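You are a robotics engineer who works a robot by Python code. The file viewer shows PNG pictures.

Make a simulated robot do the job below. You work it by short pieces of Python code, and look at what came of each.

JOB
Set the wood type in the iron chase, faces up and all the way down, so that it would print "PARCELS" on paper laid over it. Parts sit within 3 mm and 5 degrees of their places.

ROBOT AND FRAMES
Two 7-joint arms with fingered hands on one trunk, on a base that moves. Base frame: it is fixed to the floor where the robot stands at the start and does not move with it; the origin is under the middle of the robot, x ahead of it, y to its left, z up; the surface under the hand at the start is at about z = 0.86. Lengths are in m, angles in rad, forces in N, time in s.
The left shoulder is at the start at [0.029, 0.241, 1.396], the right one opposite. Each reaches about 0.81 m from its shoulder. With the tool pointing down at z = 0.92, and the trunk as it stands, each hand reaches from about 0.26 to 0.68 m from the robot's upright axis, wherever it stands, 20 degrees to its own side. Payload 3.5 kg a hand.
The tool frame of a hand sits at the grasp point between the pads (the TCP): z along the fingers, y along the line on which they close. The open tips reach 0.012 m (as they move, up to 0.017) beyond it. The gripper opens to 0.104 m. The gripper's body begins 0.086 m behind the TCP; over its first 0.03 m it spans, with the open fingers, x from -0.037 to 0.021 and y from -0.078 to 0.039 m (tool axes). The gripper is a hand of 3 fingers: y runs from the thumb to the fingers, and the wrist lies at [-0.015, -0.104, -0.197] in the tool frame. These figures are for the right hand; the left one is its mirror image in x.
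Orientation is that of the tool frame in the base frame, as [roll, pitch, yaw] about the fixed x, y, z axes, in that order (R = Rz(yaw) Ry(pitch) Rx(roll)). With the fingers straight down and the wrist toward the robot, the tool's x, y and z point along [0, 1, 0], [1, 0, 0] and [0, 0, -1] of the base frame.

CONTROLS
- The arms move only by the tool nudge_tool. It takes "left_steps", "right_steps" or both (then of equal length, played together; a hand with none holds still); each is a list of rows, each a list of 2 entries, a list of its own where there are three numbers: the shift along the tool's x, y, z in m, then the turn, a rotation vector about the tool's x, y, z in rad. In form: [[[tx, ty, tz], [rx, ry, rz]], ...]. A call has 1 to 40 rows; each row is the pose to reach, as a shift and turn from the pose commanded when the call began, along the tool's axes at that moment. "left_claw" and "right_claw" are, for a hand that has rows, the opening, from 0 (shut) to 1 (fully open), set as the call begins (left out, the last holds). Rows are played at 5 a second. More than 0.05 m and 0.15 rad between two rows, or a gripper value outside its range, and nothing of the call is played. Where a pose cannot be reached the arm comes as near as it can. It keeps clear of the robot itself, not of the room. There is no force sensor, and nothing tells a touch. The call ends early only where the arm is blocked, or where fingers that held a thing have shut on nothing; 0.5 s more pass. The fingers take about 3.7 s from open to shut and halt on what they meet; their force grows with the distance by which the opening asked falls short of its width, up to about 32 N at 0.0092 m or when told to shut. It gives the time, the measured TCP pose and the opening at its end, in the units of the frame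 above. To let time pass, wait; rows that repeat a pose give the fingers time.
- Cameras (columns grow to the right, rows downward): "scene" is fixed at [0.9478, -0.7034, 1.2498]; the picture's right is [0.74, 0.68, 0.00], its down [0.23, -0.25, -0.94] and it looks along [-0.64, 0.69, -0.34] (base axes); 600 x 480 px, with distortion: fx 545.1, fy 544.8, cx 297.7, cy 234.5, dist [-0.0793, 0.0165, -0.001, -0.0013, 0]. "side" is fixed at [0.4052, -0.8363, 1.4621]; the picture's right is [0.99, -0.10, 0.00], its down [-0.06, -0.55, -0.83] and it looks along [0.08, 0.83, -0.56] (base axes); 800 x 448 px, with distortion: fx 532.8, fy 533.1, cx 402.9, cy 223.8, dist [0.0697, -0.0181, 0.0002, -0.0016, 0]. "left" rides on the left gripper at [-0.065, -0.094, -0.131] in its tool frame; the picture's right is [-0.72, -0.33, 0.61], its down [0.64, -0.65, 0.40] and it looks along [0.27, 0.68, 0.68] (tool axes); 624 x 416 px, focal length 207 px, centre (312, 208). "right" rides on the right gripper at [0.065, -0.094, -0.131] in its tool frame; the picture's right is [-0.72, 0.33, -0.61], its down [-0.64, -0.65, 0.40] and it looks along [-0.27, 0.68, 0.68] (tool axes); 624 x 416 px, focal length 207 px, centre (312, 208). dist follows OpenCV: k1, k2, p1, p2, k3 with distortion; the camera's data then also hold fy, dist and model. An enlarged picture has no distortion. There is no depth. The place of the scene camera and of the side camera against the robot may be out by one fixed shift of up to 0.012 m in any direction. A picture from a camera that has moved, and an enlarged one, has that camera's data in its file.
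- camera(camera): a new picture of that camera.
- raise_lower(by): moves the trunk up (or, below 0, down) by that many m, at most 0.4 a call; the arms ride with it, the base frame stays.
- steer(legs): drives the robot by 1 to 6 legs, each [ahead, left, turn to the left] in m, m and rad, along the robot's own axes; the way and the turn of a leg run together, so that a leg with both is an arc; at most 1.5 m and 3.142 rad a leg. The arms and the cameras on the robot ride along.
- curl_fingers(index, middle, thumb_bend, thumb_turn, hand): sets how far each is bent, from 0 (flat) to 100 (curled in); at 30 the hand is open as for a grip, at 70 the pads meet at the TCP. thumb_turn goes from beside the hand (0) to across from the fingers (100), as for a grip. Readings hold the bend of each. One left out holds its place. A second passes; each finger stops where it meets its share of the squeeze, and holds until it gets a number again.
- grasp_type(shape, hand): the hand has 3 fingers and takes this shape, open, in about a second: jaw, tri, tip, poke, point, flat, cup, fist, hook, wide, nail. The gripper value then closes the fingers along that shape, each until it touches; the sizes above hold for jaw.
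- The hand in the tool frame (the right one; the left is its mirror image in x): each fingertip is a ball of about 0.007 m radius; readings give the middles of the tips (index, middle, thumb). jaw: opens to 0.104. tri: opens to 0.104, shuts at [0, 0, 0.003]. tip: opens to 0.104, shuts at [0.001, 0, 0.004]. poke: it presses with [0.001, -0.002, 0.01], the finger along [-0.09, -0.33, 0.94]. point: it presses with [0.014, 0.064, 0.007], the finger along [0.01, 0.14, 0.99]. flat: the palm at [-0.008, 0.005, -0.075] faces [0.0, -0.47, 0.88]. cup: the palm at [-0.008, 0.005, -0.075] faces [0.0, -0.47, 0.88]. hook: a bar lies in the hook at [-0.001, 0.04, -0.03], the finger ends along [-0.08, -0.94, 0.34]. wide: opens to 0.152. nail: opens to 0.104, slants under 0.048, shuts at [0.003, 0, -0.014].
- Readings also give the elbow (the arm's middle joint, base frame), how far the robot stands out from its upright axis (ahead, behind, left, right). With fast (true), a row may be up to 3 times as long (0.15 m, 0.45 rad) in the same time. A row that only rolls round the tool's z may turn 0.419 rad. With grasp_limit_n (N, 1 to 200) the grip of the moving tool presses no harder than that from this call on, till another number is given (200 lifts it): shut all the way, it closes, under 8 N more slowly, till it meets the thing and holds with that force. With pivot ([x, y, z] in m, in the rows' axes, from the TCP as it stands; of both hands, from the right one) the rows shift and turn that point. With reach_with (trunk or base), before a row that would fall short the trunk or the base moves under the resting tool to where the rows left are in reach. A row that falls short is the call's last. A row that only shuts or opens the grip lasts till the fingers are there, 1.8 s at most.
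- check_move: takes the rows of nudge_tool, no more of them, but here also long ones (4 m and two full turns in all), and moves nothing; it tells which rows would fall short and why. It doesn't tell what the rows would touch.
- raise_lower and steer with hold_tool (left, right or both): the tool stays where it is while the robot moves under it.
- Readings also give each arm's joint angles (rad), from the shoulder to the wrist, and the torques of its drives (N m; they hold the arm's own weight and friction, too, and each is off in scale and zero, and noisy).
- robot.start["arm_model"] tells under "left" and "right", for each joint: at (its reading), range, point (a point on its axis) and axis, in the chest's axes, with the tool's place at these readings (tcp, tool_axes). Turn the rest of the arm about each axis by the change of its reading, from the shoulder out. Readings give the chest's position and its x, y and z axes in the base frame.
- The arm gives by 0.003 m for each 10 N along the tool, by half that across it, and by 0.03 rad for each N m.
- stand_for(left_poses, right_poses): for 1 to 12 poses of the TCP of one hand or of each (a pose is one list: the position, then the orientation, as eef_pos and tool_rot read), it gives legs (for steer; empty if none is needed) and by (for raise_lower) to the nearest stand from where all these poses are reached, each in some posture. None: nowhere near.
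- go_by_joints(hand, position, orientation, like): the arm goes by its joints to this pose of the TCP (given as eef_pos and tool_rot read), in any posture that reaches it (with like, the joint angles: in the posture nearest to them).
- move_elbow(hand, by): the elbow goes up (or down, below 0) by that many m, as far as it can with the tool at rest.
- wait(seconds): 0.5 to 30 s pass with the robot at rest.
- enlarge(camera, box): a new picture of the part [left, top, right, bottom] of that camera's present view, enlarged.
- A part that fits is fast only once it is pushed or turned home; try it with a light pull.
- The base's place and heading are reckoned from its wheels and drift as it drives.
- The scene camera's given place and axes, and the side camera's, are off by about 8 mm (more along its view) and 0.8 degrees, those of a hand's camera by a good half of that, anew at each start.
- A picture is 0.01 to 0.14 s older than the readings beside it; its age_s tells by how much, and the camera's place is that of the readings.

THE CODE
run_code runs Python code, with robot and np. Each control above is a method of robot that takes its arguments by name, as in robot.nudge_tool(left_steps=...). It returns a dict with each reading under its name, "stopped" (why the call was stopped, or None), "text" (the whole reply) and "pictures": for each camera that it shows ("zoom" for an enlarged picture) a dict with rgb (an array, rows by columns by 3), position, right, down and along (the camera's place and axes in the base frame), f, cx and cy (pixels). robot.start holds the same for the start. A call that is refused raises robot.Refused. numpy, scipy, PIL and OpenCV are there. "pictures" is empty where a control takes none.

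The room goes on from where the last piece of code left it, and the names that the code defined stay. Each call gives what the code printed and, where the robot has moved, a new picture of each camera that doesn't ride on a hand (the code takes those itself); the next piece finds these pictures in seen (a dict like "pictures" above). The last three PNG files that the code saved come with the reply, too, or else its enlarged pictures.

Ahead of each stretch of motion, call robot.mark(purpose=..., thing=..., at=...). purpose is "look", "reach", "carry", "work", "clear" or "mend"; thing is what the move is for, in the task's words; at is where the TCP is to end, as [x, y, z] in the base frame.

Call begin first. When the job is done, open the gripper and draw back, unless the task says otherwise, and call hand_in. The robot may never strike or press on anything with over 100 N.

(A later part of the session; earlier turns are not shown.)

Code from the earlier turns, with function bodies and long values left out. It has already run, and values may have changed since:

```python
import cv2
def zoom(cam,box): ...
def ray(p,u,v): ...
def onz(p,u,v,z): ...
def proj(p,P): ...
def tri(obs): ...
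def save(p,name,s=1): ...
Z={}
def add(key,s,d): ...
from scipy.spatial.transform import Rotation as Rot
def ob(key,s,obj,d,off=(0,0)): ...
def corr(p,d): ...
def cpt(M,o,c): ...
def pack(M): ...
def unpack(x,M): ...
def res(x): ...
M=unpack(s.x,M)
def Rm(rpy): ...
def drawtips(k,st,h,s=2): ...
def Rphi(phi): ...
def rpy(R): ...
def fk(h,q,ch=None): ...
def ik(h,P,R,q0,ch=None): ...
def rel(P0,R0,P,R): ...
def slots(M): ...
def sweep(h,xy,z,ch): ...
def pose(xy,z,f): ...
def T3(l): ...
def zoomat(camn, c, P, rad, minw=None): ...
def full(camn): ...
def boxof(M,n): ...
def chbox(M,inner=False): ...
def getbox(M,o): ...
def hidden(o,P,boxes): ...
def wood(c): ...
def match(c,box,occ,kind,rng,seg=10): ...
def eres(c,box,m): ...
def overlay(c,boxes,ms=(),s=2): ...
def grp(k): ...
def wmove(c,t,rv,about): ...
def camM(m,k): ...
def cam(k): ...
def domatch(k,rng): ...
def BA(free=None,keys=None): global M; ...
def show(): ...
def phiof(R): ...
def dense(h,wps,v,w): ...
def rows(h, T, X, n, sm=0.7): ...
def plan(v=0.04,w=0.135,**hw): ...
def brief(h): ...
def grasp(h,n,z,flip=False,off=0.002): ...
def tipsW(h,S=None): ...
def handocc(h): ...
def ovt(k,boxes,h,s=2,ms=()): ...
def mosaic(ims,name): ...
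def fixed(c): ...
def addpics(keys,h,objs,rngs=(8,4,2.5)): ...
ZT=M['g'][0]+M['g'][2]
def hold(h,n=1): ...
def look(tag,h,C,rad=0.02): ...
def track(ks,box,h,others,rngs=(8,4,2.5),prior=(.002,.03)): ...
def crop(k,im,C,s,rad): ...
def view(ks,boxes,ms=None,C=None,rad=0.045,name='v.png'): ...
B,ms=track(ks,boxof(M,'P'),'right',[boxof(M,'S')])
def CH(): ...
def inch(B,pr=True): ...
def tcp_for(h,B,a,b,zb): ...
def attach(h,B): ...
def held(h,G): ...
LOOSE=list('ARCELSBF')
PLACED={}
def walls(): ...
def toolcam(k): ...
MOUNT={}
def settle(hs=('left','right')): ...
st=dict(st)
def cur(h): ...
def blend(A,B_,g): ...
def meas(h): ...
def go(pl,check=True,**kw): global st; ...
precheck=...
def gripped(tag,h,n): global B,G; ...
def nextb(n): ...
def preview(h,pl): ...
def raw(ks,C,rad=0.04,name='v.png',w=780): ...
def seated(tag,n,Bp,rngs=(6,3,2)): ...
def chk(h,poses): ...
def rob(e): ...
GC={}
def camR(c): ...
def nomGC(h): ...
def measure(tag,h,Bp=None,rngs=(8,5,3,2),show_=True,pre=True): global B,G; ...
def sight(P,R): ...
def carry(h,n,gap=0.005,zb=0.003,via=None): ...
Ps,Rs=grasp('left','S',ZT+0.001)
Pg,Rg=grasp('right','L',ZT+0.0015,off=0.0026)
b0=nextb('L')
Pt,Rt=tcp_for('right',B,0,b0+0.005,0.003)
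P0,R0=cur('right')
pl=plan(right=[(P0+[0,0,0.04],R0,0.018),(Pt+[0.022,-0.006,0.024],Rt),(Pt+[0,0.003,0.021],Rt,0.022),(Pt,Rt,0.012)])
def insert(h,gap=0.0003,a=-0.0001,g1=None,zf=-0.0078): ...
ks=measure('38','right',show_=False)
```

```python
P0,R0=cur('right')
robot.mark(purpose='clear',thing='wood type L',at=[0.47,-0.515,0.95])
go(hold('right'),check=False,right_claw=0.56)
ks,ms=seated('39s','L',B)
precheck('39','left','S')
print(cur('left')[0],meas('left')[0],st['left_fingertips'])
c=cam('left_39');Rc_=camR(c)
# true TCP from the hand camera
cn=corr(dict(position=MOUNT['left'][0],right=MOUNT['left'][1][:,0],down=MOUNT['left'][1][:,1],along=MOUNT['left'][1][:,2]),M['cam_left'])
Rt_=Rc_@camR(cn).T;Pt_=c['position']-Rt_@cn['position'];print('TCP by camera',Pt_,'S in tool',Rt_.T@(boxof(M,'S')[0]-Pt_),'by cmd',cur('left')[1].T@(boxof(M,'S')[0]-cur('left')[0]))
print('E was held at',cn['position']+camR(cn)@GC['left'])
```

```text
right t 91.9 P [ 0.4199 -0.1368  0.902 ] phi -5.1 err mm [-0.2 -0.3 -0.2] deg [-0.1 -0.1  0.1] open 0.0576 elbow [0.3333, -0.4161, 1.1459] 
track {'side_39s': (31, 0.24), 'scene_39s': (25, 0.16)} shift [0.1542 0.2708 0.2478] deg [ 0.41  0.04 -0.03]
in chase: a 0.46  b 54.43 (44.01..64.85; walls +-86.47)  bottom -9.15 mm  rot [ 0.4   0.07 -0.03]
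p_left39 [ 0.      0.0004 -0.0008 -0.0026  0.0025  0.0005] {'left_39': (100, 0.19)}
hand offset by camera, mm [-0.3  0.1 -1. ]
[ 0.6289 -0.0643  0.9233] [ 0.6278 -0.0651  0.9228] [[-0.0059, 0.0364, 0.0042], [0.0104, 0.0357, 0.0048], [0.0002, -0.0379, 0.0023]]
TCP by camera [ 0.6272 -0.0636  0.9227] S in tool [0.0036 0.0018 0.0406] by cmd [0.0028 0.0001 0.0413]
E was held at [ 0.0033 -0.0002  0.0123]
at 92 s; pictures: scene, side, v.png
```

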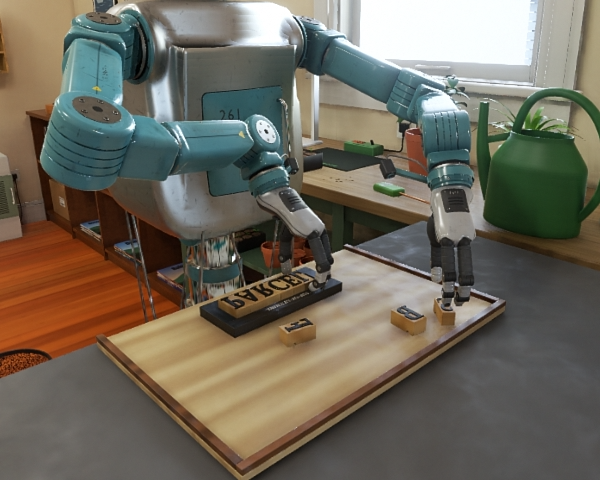

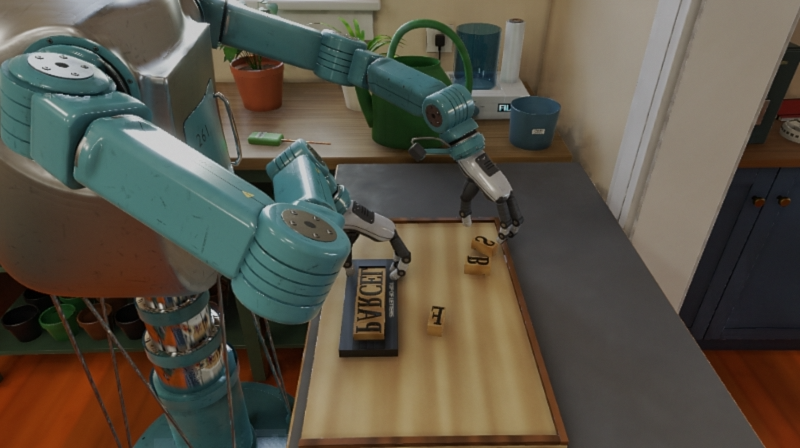

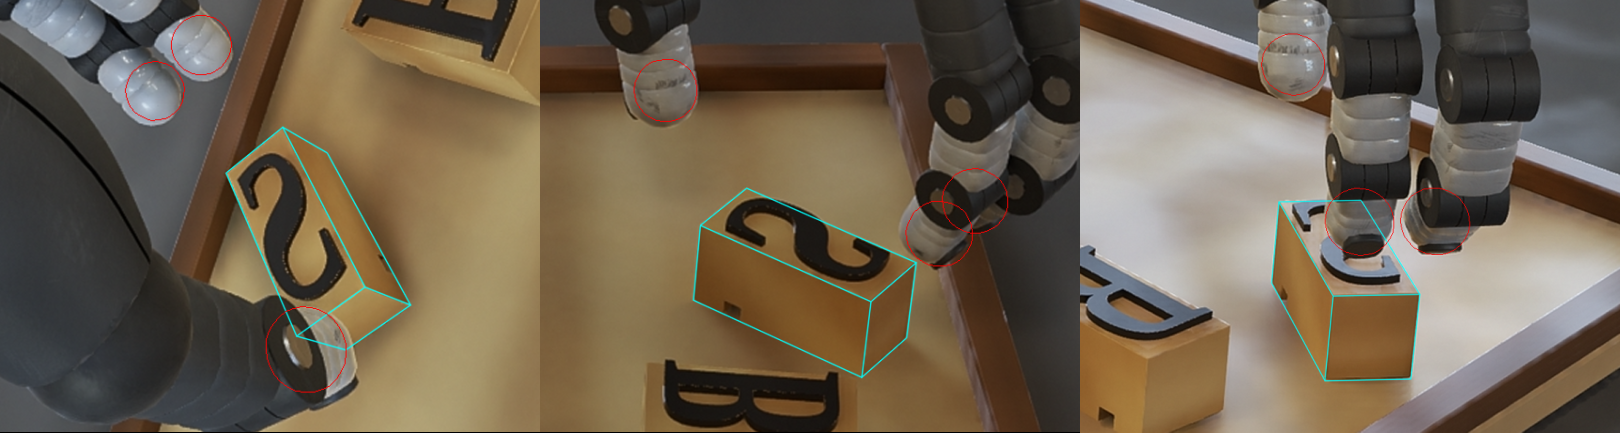

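```python
P0,R0=cur('right');Pl,Rl=cur('left');Pg=Pl+Rl@[0.0005,0.0012,0.029]
robot.mark(purpose='reach',thing='wood type S',at=list(map(float,Pg)))
go(plan(right=[(P0+[0,0,0.035],R0,0.018),([0.47,-0.515,0.94],Rphi(np.radians(15)))],left=[(Pg,Rs)]))
precheck('40','left','S')
c=cam('left_40');Rt_=camR(c)@camR(cn).T;Pt_=c['position']-Rt_@cn['position'];print('S in tool',Rt_.T@(boxof(M,'S')[0]-Pt_),'by cmd',cur('left')[1].T@(boxof(M,'S')[0]-cur('left')[0]))
```

```text
right t 95.0 P [ 0.4703 -0.5142  0.9417] phi 14.9 err mm [0.3 0.8 1.7] deg [ 0.3 -0.  -0.1] open 0.0578 elbow [0.1112, -0.5635, 1.2384] 
left t 95.0 P [ 0.6308 -0.0636  0.8957] phi -45.1 err mm [0.8 1.3 1.3] deg [-0.   0.1  0.2] open 0.0582 elbow [0.3791, 0.223, 1.1356] 
p_left40 [ 0.0006  0.0008 -0.0006 -0.0001  0.0014 -0.001 ] {'left_40': (94, 0.18)}
hand offset by camera, mm [ 0.4  0.7 -0.7]
S in tool [0.0002 0.0001 0.0133] by cmd [ 0.0017 -0.001   0.0128]
at 95 s; pictures: scene, side, v.png
```

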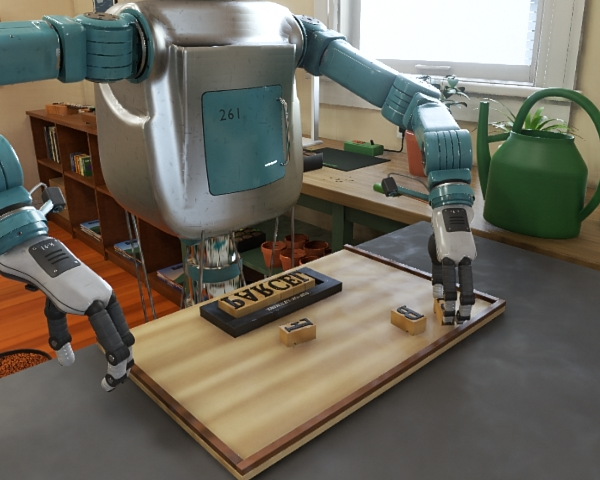

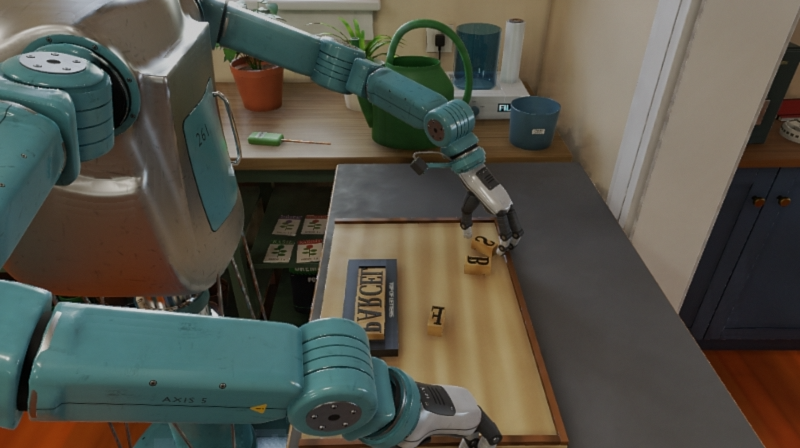

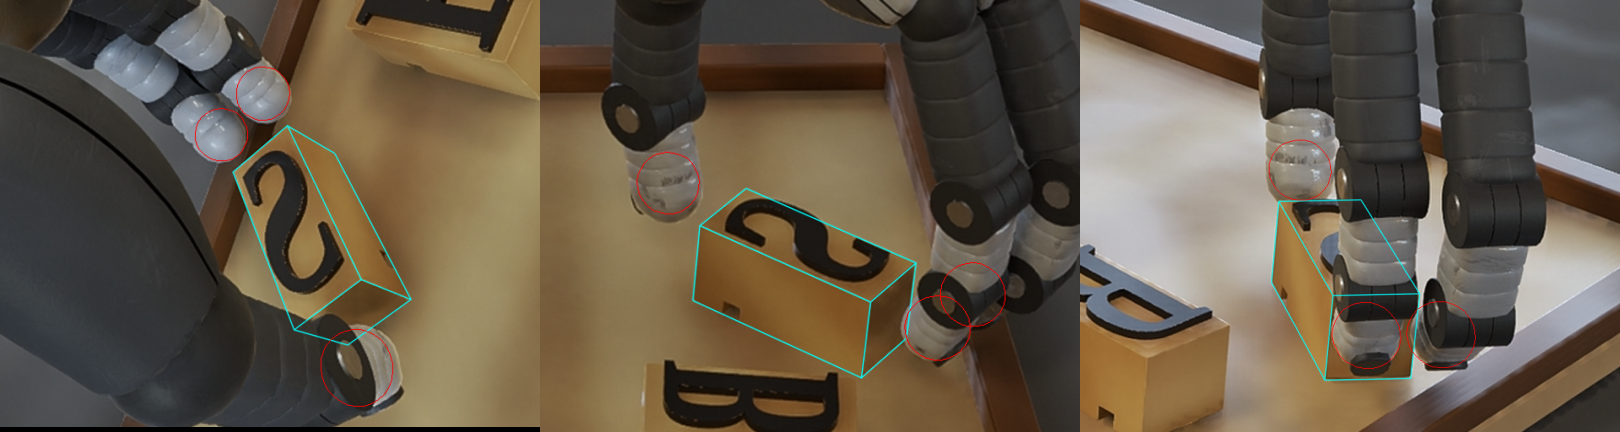

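```python
Pl,Rl=cur('left')
go(plan(v=0.003,left=[(Pl+Rl@[-0.0024,0,0.0015],Rl)]))
ks=look('41','left',boxof(M,'S')[0]);addpics([ks[0]],'left',LOOSE+['ch','ci'])
c=cam('left_41');Rt_=camR(c)@camR(cn).T;Pt_=c['position']-Rt_@cn['position'];g_=Rt_.T@(boxof(M,'S')[0]-Pt_);print('S in tool',g_)
if abs(g_[0]-0.0026)<0.0012 and g_[2]<0.0131:
    go(hold('left'),check=False,left_claw=0.37);print(st['left_fingertips'])
    LOOSE.remove('S');ks=measure('42','left',Bp=boxof(M,'S'))
```

```text
left t 96.0 P [ 0.6298 -0.0649  0.8932] phi -45.1 err mm [ 1.2  1.1 -0.1] deg [-0.   0.   0.1] open 0.0582 elbow [0.3787, 0.218, 1.1316] 
p_left41 [-0.001   0.0017 -0.0003 -0.0008  0.0008 -0.0004] {'left_41': (94, 0.2)}
S in tool [0.0024 0.0011 0.011 ]
left t 97.3 P [ 0.6297 -0.0651  0.8932] phi -45.1 err mm [ 0.6  0.5 -0.1] deg [-0.   0.   0.1] open 0.0405 elbow [0.3787, 0.218, 1.1316] 
[[-0.0063, 0.0273, 0.0039], [0.0108, 0.0275, 0.0048], [0.0008, -0.0271, 0.0029]]
track {'side_42': (48, 0.35), 'scene_42': (38, 0.19)} shift [ 0.6028 -0.709   0.926 ] deg [-0.24  0.43 -0.52]
in chase: a 206.15  b 147.45 (137.98..156.92; walls +-86.47)  bottom -14.32 mm  rot [ -0.41   0.29 -41.37]
joint {'left_42': (56, 0.18), 'side_42': (47, 0.23), 'scene_42': (36, 0.12)} static 86 hand [-1.1  1.4 -0.2] G [ 3.2 -0.1 10.4]
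in chase: a 206.15  b 147.52 (138.05..156.99; walls +-86.47)  bottom -14.37 mm  rot [ -0.81   0.37 -41.31]
at 97 s; pictures: scene, side, v.png
```

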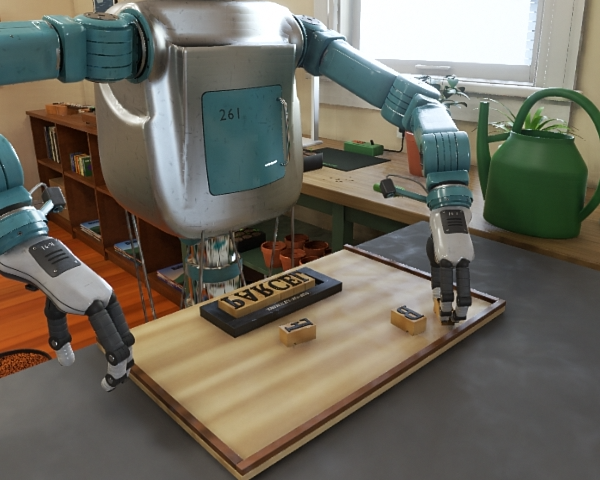

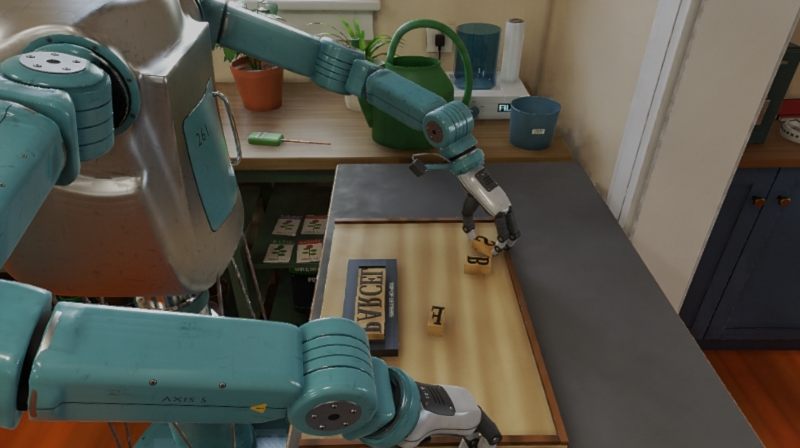

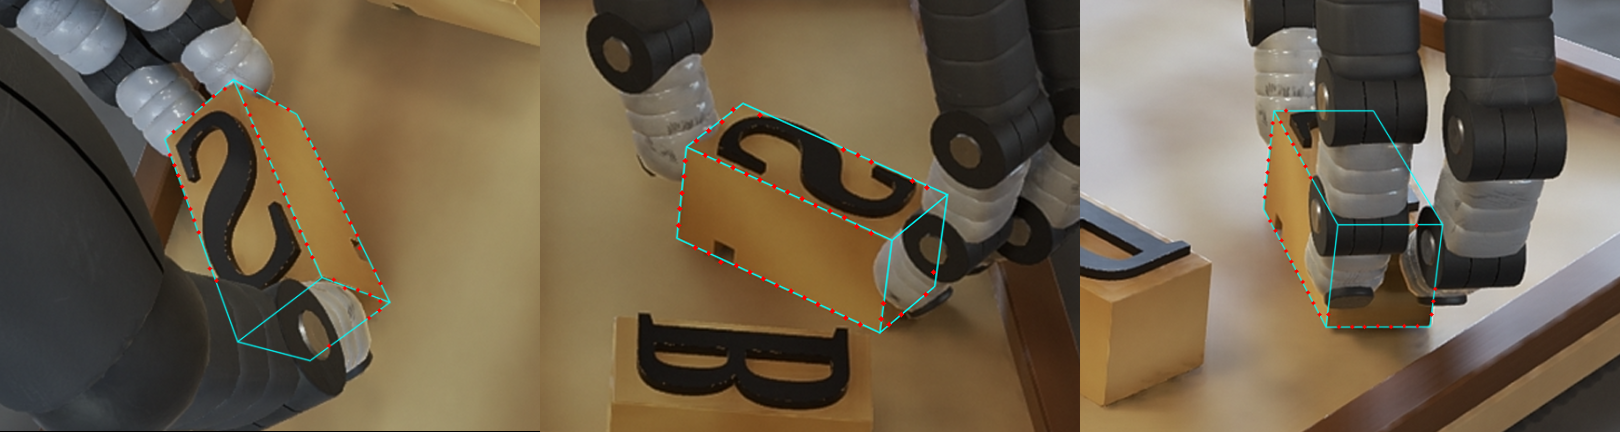

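```python
ks,ms=seated('42s','L',PLACED['L'])
b0=nextb('S');print('slack',M['ch'][4]/2-b0-M['S'][3]/2)
OFF=np.zeros(3)
carry('left','S',gap=0.003,zb=0.006)
ks=measure('43','left');print('gap',inch(B,False)[1]-b0)
```

```text
track {'side_42s': (33, 0.35), 'scene_42s': (28, 0.11)} shift [0.1095 0.0605 0.2476] deg [ 0.24 -0.02 -0.1 ]
in chase: a 0.57  b 54.50 (44.08..64.92; walls +-86.47)  bottom -9.15 mm  rot [ 0.24  0.   -0.1 ]
slack 0.0026074086598954875
left t 100.2 P [ 0.422  -0.1207  0.9124] phi -3.8 err mm [ 1.6 -0.4 -1.2] deg [ 0.1 -0.3 -0. ] open 0.0411 elbow [0.3539, 0.1767, 1.0916] 
[[-0.0063, 0.0273, 0.0039], [0.0108, 0.0275, 0.0048], [-0.0001, -0.0292, 0.0031]] [1.14, -0.054, -1.588, 1.763, 0.398, -1.765, 1.62]
track {'side_43': (36, 0.33), 'scene_43': (37, 0.26)} shift [ 0.6332 -0.7775 -0.6798] deg [-0.12 -0.21 -0.12]
in chase: a 1.35  b 76.58 (67.11..86.05; walls +-86.47)  bottom 4.83 mm  rot [-0.06 -0.35 -0.13]
joint {'left_43': (45, 0.11), 'side_43': (36, 0.29), 'scene_43': (36, 0.3)} static 154 hand [-1.7  0.3  0.4] G [ 2.5  0.6 11. ]
in chase: a 1.37  b 76.65 (67.18..86.12; walls +-86.47)  bottom 4.87 mm  rot [ 0.16 -0.04  0.18]
gap 0.0022636378540742547
at 100 s; pictures: scene, side, v.png
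```

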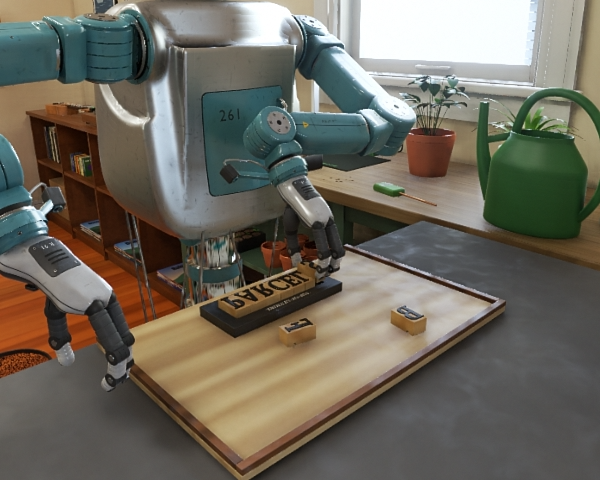

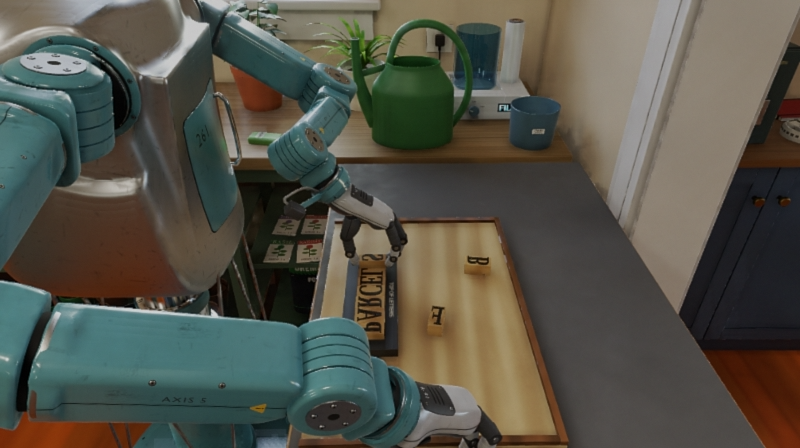

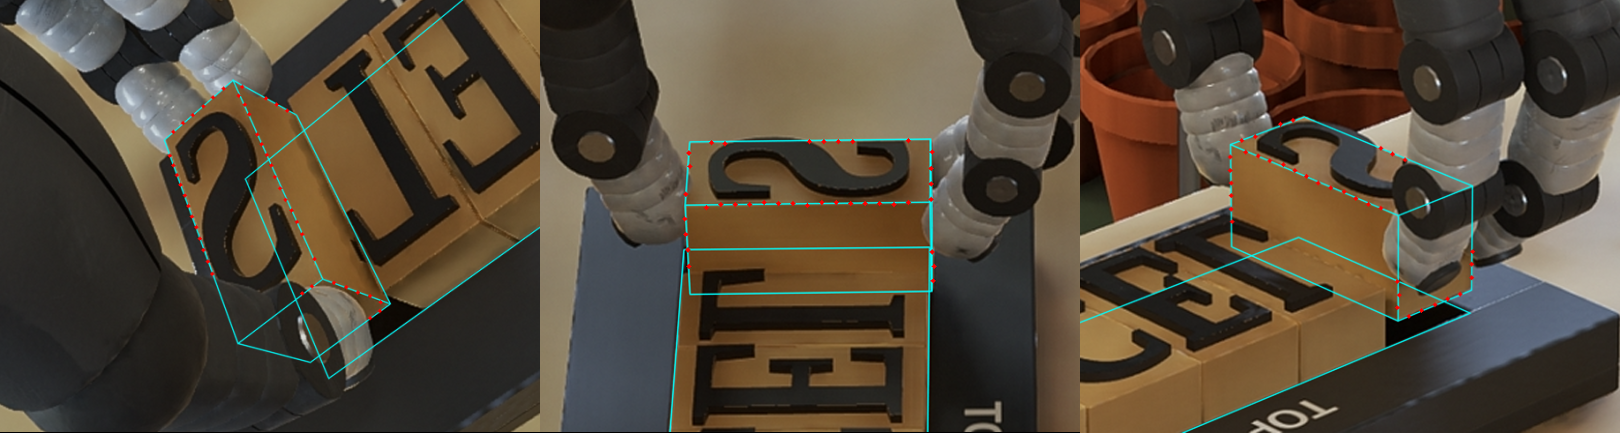

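```python
P1,R1=tcp_for('left',B,-0.0001,b0+0.0011,0.0012)
go(plan(v=0.004,w=0.04,left=[(P1,R1)]));print(st['left_fingertips'])
ks=measure('44','left');print('gap',inch(B,False)[1]-b0)
```

```text
left t 101.5 P [ 0.42   -0.1194  0.9084] phi -4.0 err mm [ 0.5  2.1 -1. ] deg [ 0.2 -0.3  0.1] open 0.0397 elbow [0.3521, 0.1757, 1.0935] 
[[-0.0063, 0.0273, 0.0039], [0.0108, 0.0275, 0.0048], [0.0002, -0.0279, 0.0027]]
track {'side_44': (36, 0.35), 'scene_44': (34, 0.56)} shift [-0.9861  1.2372  0.5338] deg [ 0.4  -0.3   0.09]
in chase: a -1.03  b 77.50 (68.04..86.97; walls +-86.47)  bottom 1.33 mm  rot [ 0.51 -0.37  0.11]
joint {'left_44': (48, 0.2), 'side_44': (37, 0.39), 'scene_44': (34, 0.42)} static 158 hand [-0.9 -0.5  0.5] G [ 3.8 -0.4 10.5]
in chase: a -0.97  b 77.61 (68.14..87.08; walls +-86.47)  bottom 1.35 mm  rot [ 0.61 -0.64  0.24]
gap 0.003215690969000956
at 102 s; pictures: scene, side, v.png
```

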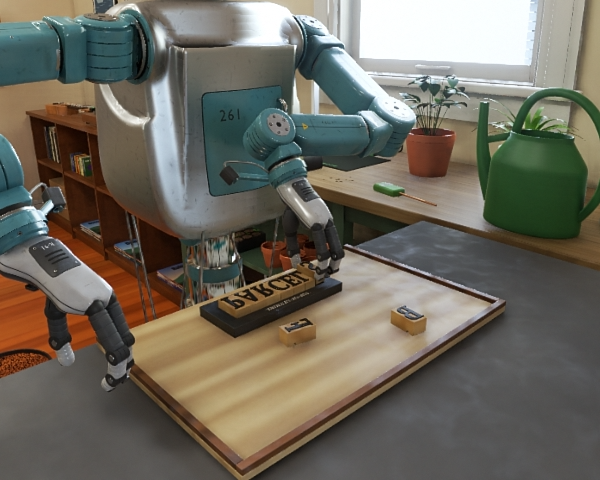

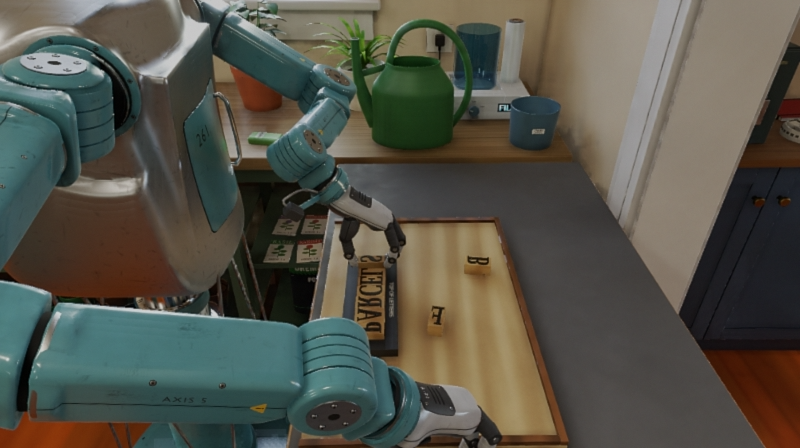

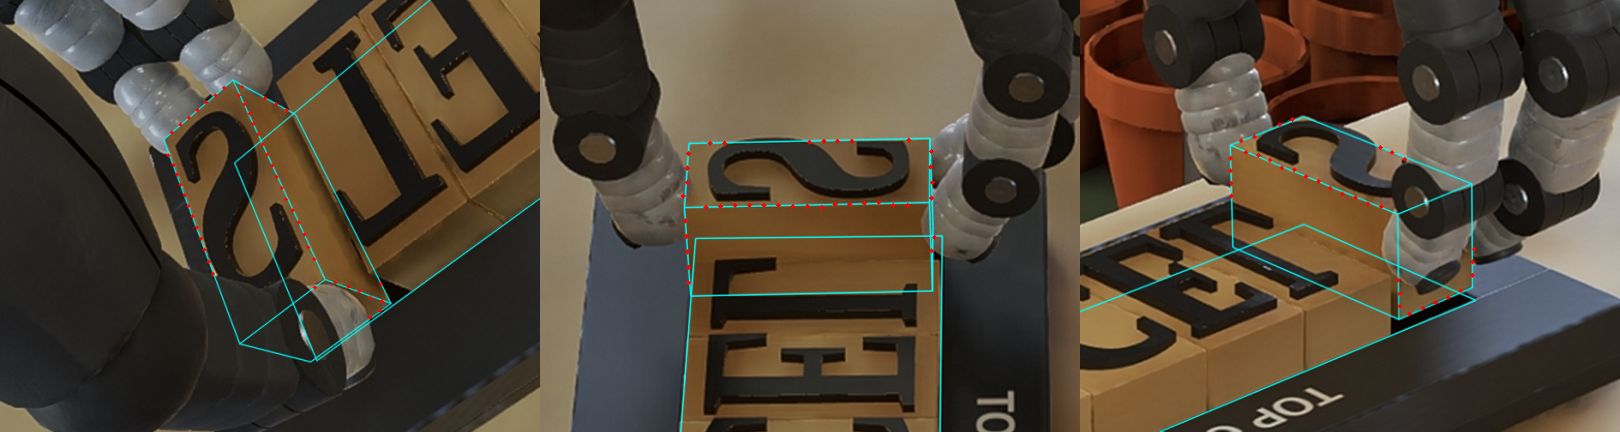

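```python
P0,R0=cur('left');o,Rc=CH()
go(plan(v=0.003,left=[(P0+Rc@[0.0007,-0.0021,-0.0007],R0)]));print(st['left_fingertips'])
ks=measure('45','left');print('gap',inch(B,False)[1]-b0)
```

```text
left t 102.6 P [ 0.4196 -0.1224  0.908 ] phi -4.0 err mm [-0.7  0.4 -0.3] deg [ 0.1 -0.2  0. ] open 0.0404 elbow [0.3494, 0.1763, 1.0892] 
[[-0.0063, 0.0273, 0.0039], [0.0107, 0.0266, 0.0039], [0.0002, -0.0279, 0.0027]]
track {'side_45': (35, 0.31), 'scene_45': (31, 0.32)} shift [-0.048  -1.4456 -0.1137] deg [-0.39  0.29  0.22]
in chase: a -0.46  b 74.21 (64.74..83.68; walls +-86.47)  bottom 0.42 mm  rot [ 0.25 -0.46  0.46]
joint {'left_45': (45, 0.18), 'side_45': (34, 0.33), 'scene_45': (30, 0.42)} static 133 hand [-0.7 -0.7 -1. ] G [ 2.2 -0.3 10.5]
in chase: a -0.39  b 74.11 (64.64..83.58; walls +-86.47)  bottom 0.50 mm  rot [-0.02 -0.26  0.78]
gap -0.0002771677953541385
at 103 s; pictures: scene, side, v.png
```

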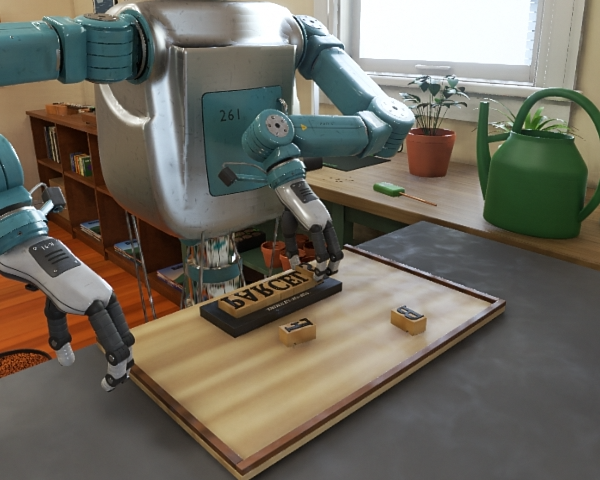

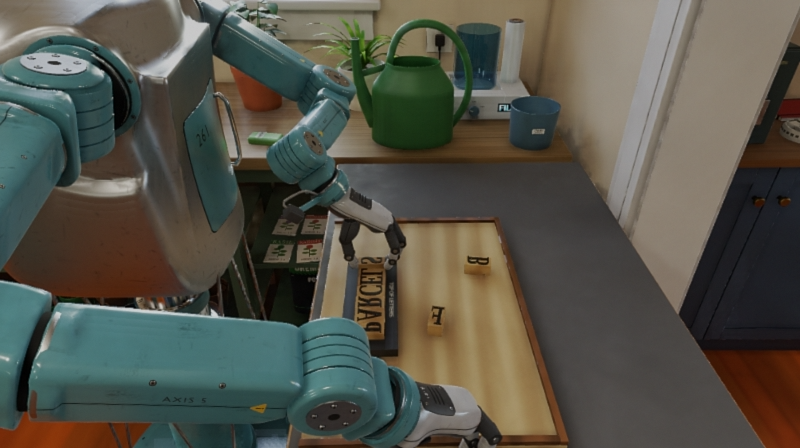

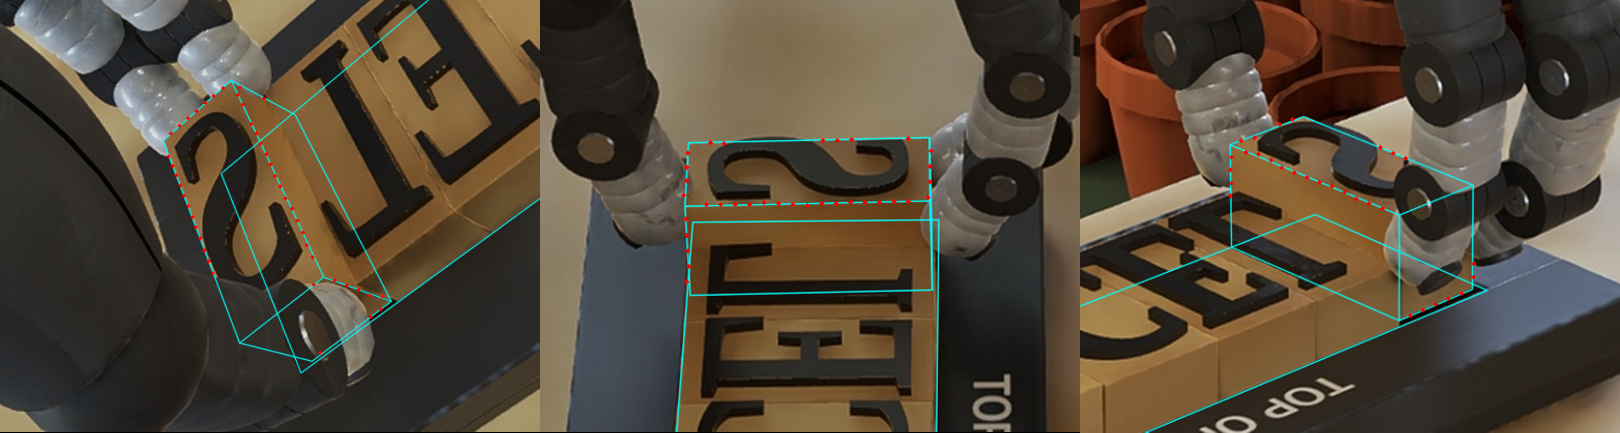

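```python
P0,R0=cur('left')
R1=Rot.from_rotvec([0,0,np.radians(-0.5)]).as_matrix()@R0
go(plan(v=0.003,left=[(P0+Rc@[0.0002,0.0002,-0.002],R0,0.002),(P0+Rc@[0.0006,0.0008,-0.005],R1),(P0+Rc@[0.0006,0.0008,-0.0082],R1)]));print(st['left_fingertips'])
ks=measure('46','left',show_=False);print('gap',inch(B,False)[1]-b0)
raw(ks,(B[0]+PLACED['L'][0])/2+[0,0,0.008],name='w.png',w=540)
```

```text
left t 104.2 P [ 0.4197 -0.1218  0.9003] phi -4.4 err mm [-0.9  0.1  0.3] deg [ 0.2 -0.   0. ] open 0.0409 elbow [0.3514, 0.174, 1.0868] 
[[-0.0043, 0.0265, 0.0041], [0.0114, 0.0278, 0.0049], [0.0002, -0.0279, 0.0027]]
track {'side_46': (30, 0.32), 'scene_46': (20, 0.28)} shift [0.3016 0.3578 0.2594] deg [ 0.4  -0.17 -0.1 ]
in chase: a 0.12  b 75.30 (65.83..84.77; walls +-86.47)  bottom -7.33 mm  rot [ 0.46 -0.4   0.2 ]
joint {'left_46': (39, 0.17), 'side_46': (30, 0.29), 'scene_46': (20, 0.36)} static 130 hand [ 0.2 -1.2 -1.2] G [ 2.7  0.1 10.2]
in chase: a 0.21  b 75.42 (65.95..84.89; walls +-86.47)  bottom -7.34 mm  rot [ 0.44 -0.52  0.13]
gap 0.0010306900567858546
at 104 s; pictures: scene, side, w.png
```

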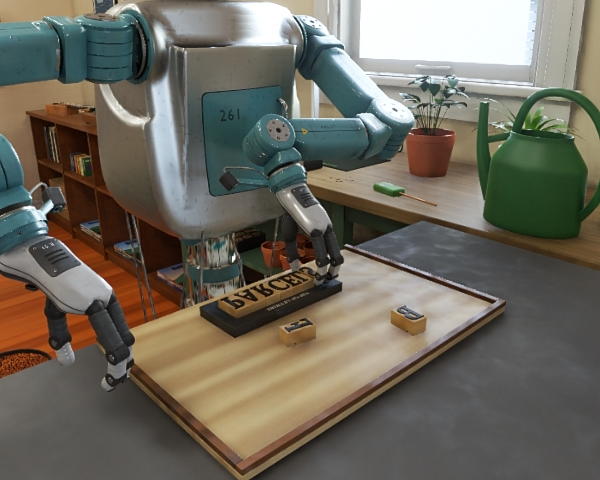

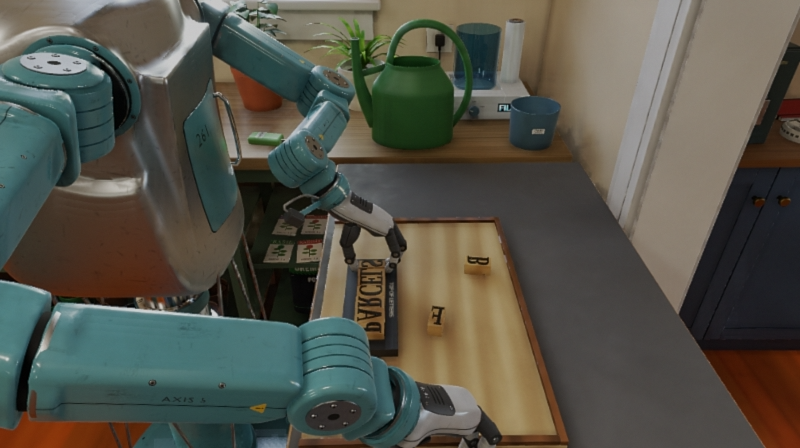

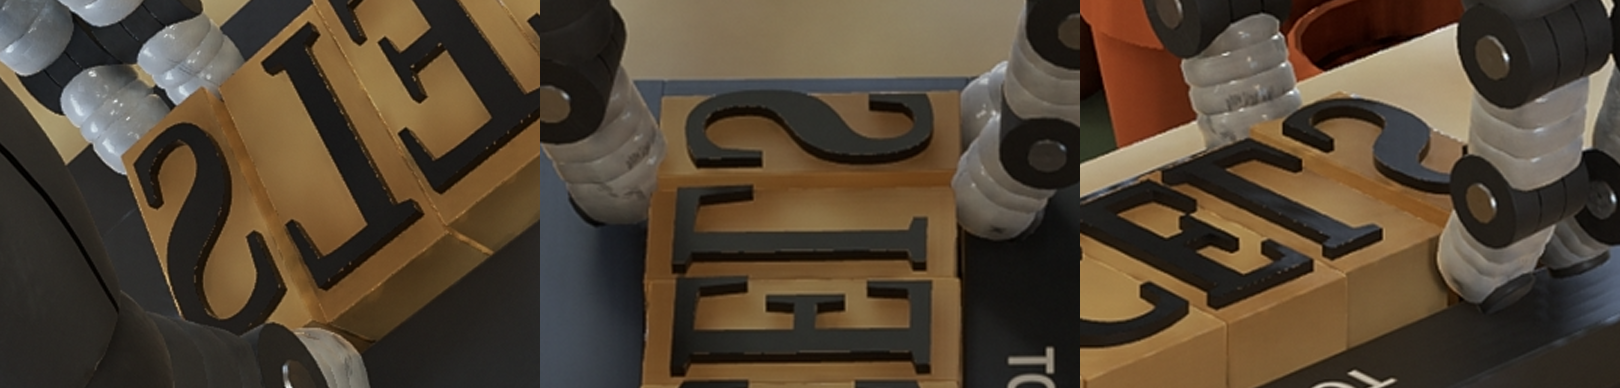

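```python
robot.mark(purpose='clear',thing='wood type S',at=[0.50,0.08,1.0])
go(hold('left'),check=False,left_claw=0.56)
ks,ms=seated('47s','S',B)
raw(ks,(B[0]+PLACED['L'][0])/2+[0,0,0.008],name='w.png',w=640)
```

```text
left t 105.9 P [ 0.4196 -0.1219  0.8999] phi -4.4 err mm [-0.6 -0.1 -0.2] deg [ 0.1 -0.   0. ] open 0.0595 elbow [0.3514, 0.174, 1.0868] 
track {'side_47s': (25, 0.43), 'scene_47s': (19, 0.25)} shift [ 0.0578 -0.9784  0.161 ] deg [ 0.53  0.27 -0.17]
in chase: a 0.35  b 74.45 (64.98..83.92; walls +-86.47)  bottom -9.24 mm  rot [ 0.51  0.31 -0.17]
at 106 s; pictures: scene, side, w.png
```

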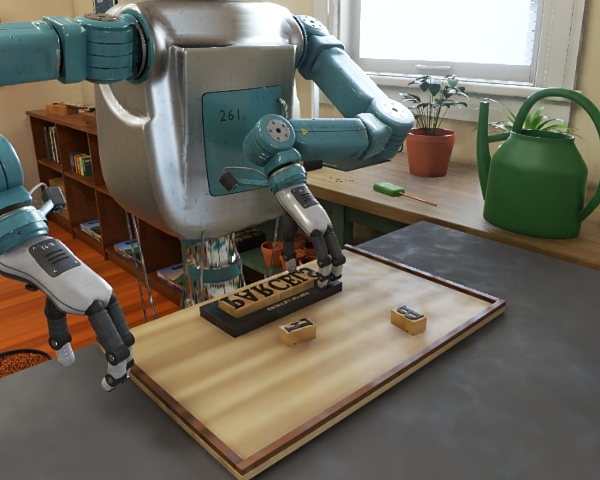

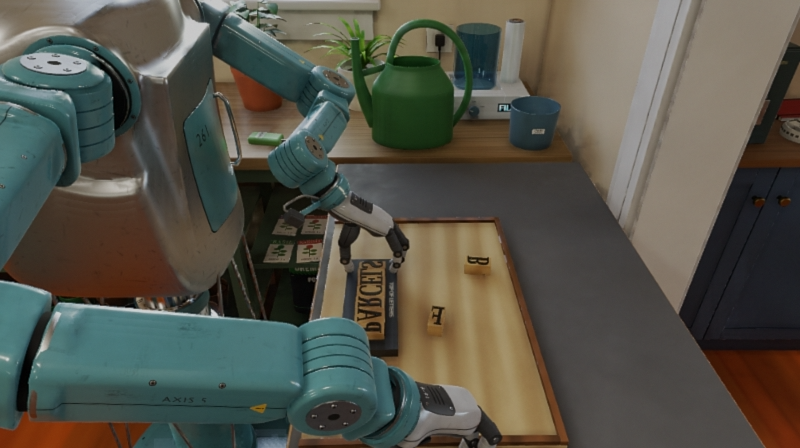

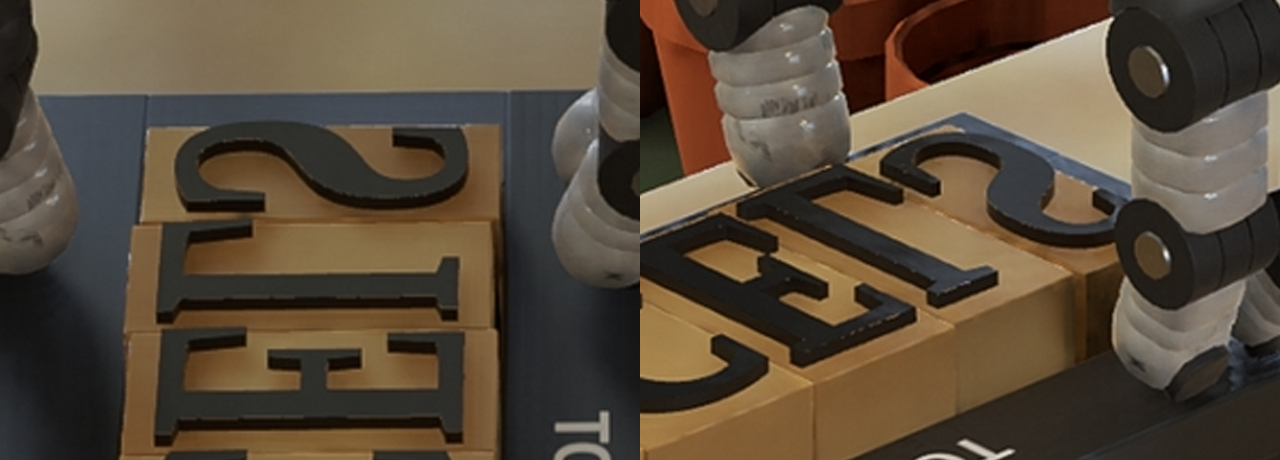

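```python
P0,R0=cur('left')
go(plan(left=[(P0+[0,0,0.04],R0,0.018),([0.50,0.08,1.0],Rphi(np.radians(-20)))]))
for n in 'PARCELS':
    print(n,end=' ');seated('50'+n,n,PLACED[n])
for n in 'BF':
    ks=['side_51'+n,'scene_51'+n]
    for k in ks: c=k.split('_')[0];Z[k]=zoomat(c,fixed(c),boxof(M,n)[0],0.04)
    print(n,end=' ');track(ks,boxof(M,n),None,[])
o,Rc=CH();cs=[cpt(M,'ch',k) for k in ('oNL','oFL','oNR','oFR')]
Z['side_52']=zoomat('side',fixed('side'),cs,0.01);Z['scene_52']=zoomat('scene',fixed('scene'),cs,0.015)
bb,aa=np.meshgrid(np.linspace(0.11,-0.11,880),np.linspace(0.047,-0.047,376))
Pw=o+np.stack([aa,bb,np.full_like(aa,0.013)],-1).reshape(-1,3)@Rc.T
uv=proj(cam('side_52'),Pw).reshape(376,880,2).astype(np.float32)
top=cv2.remap(Z['side_52']['rgb'],uv[...,0],uv[...,1],cv2.INTER_CUBIC)
save(np.vstack([top,top[:,::-1]]),'top.png');save(Z['scene_52'],'sc.png',2)
```

```text
left t 106.6 P [ 0.4203 -0.121   0.9097] phi -4.4 err mm [ -79.7 -201.   -90.3] deg [ 0.9 -0.6 15.6] open 0.0582 elbow [0.3543, 0.1762, 1.0908] stopped in row 2 (left hand): the held thing left the tool; the commanded pose is now the measured one
Traceback (most recent call last):
  File "code66", line 3, in <module>
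    go(plan(left=[(P0+[0,0,0.04],R0,0.018),([0.50,0.08,1.0],Rphi(np.radians(-20)))]))
    ~~^^^^^^^^^^^^^^^^^^^^^^^^^^^^^^^^^^^^^^^^^^^^^^^^^^^^^^^^^^^^^^^^^^^^^^^^^^^^^^^
  File "code27", line 20, in go
    if st['stopped']: raise RuntimeError(st['stopped'])
                      ^^^^^^^^^^^^^^^^^^^^^^^^^^^^^^^^^
RuntimeError: stopped in row 2 (left hand): the held thing left the tool; the commanded pose is now the measured one
at 107 s; pictures: scene, side
```

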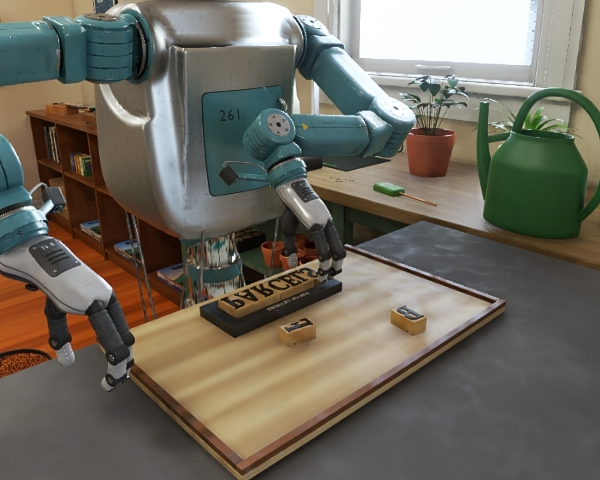

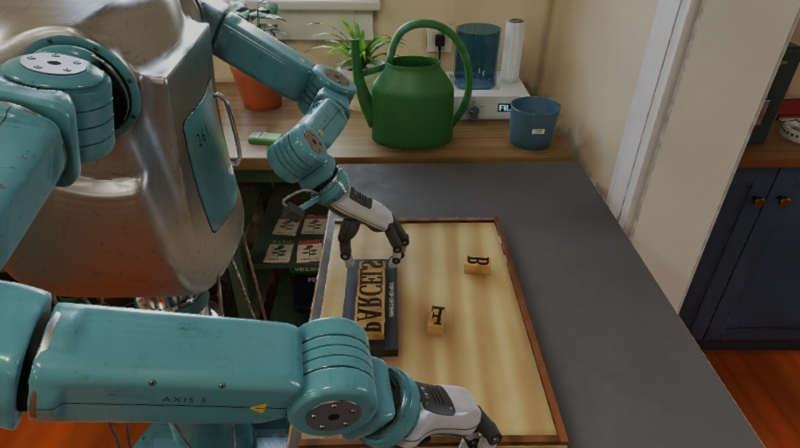

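```python
ks,ms=seated('48s','S',PLACED['S'])
view(ks,[PLACED['S'],chbox(M)],rad=0.05)
```

```text
track {'side_48s': (25, 0.4), 'scene_48s': (17, 0.11)} shift [ 0.1379 -0.5144  0.2666] deg [ 0.18  0.13 -0.24]
in chase: a 0.52  b 73.95 (64.48..83.42; walls +-86.47)  bottom -9.13 mm  rot [ 0.17  0.14 -0.24]
at 107 s; pictures: v.png
```

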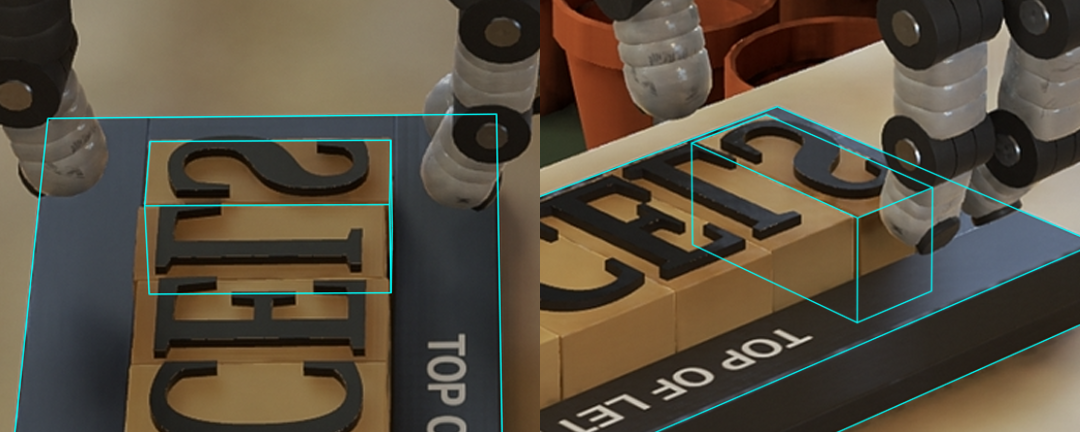

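```python
P0,R0=cur('left')
go(plan(left=[(P0+[0,0,0.03],R0,0.018),([0.50,0.08,1.0],Rphi(np.radians(-20)))]),left_claw=1.0)
for n in 'PARCELS':
    print(n,end=' ');seated('50'+n,n,PLACED[n])
for n in 'BF':
    ks=['side_51'+n,'scene_51'+n]
    for k in ks: c=k.split('_')[0];Z[k]=zoomat(c,fixed(c),boxof(M,n)[0],0.04)
    print(n,end=' ');track(ks,boxof(M,n),None,[])
o,Rc=CH();cs=[cpt(M,'ch',k) for k in ('oNL','oFL','oNR','oFR')]
SL=slots(M);print({n:(Rc.T@(PLACED[n][0]-[*SL[n],0])*1e3)[:2].round(1) for n in 'PARCELS'})
Z['side_52']=zoomat('side',fixed('side'),cs,0.01);Z['scene_52']=zoomat('scene',fixed('scene'),cs,0.015)
bb,aa=np.meshgrid(np.linspace(0.11,-0.11,880),np.linspace(0.047,-0.047,376))
Pw=o+np.stack([aa,bb,np.full_like(aa,0.013)],-1).reshape(-1,3)@Rc.T
uv=proj(cam('side_52'),Pw).reshape(376,880,2).astype(np.float32)
top=cv2.remap(Z['side_52']['rgb'],uv[...,0],uv[...,1],cv2.INTER_CUBIC)
save(np.vstack([top,top[:,::-1]]),'top.png');save(Z['scene_52'],'sc.png',2)
```

```text
left t 109.1 P [0.4989 0.0816 1.0003] phi -20.1 err mm [-1.1  1.6  0.3] deg [-0.  -0.2 -0.1] open 0.1031 elbow [0.3272, 0.3972, 1.1615] 
P track {'side_50P': (26, 0.12), 'scene_50P': (39, 0.09)} shift [ 0.4517 -0.57    0.1695] deg [0.08 0.14 0.02]
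in chase: a -0.18  b -74.55 (-86.57..-62.53; walls +-86.47)  bottom -9.23 mm  rot [0.07 0.14 0.02]
A track {'side_50A': (37, 0.15), 'scene_50A': (34, 0.13)} shift [ 0.0779 -0.4735  0.0679] deg [0.12 0.15 0.03]
in chase: a -0.23  b -47.37 (-62.34..-32.39; walls +-86.47)  bottom -9.33 mm  rot [0.11 0.16 0.03]
R track {'side_50R': (38, 0.22), 'scene_50R': (38, 0.15)} shift [-0.0417 -0.1491  0.1346] deg [ 0.4   0.22 -0.13]
in chase: a -0.65  b -18.80 (-32.17..-5.43; walls +-86.47)  bottom -9.27 mm  rot [ 0.38  0.25 -0.13]
C track {'side_50C': (36, 0.19), 'scene_50C': (39, 0.25)} shift [-0.4969 -0.109   0.123 ] deg [ 0.14  0.15 -0.04]
in chase: a 0.05  b 7.48 (-5.49..20.44; walls +-86.47)  bottom -9.28 mm  rot [ 0.13  0.16 -0.04]
E track {'side_50E': (34, 0.23), 'scene_50E': (30, 0.23)} shift [ 0.1123 -0.5919  0.3999] deg [0.05 0.22 0.11]
in chase: a 0.57  b 31.71 (20.29..43.13; walls +-86.47)  bottom -9.00 mm  rot [0.03 0.22 0.11]
L track {'side_50L': (27, 0.18), 'scene_50L': (24, 0.29)} shift [-1.2435 -0.758   0.4703] deg [0.2  0.37 0.11]
in chase: a -0.61  b 53.65 (43.22..64.07; walls +-86.47)  bottom -8.93 mm  rot [0.17 0.39 0.11]
S track {'side_50S': (28, 0.39), 'scene_50S': (30, 0.26)} shift [0.1473 0.4225 0.1967] deg [0.55 0.11 0.02]
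in chase: a 0.64  b 74.38 (64.91..83.85; walls +-86.47)  bottom -9.20 mm  rot [0.54 0.15 0.02]
B track {'side_51B': (63, 0.33), 'scene_51B': (65, 0.17)} shift [ 0.0306 -0.1556  0.1463] deg [ 0.27 -0.32 -0.28]
F track {'side_51F': (75, 0.49), 'scene_51F': (81, 0.29)} shift [0.1115 0.0438 0.1774] deg [ 0.1   0.68 -0.01]
{'P': array([-0.2, -0.6]), 'A': array([-0.2, -0.8]), 'R': array([-0.6, -1.1]), 'C': array([ 0.1, -1.6]), 'E': array([ 0.6, -2.2]), 'L': array([-0.6, -2.5]), 'S': array([ 0.6, -2.2])}
at 109 s; pictures: scene, side, top.png, sc.png
```

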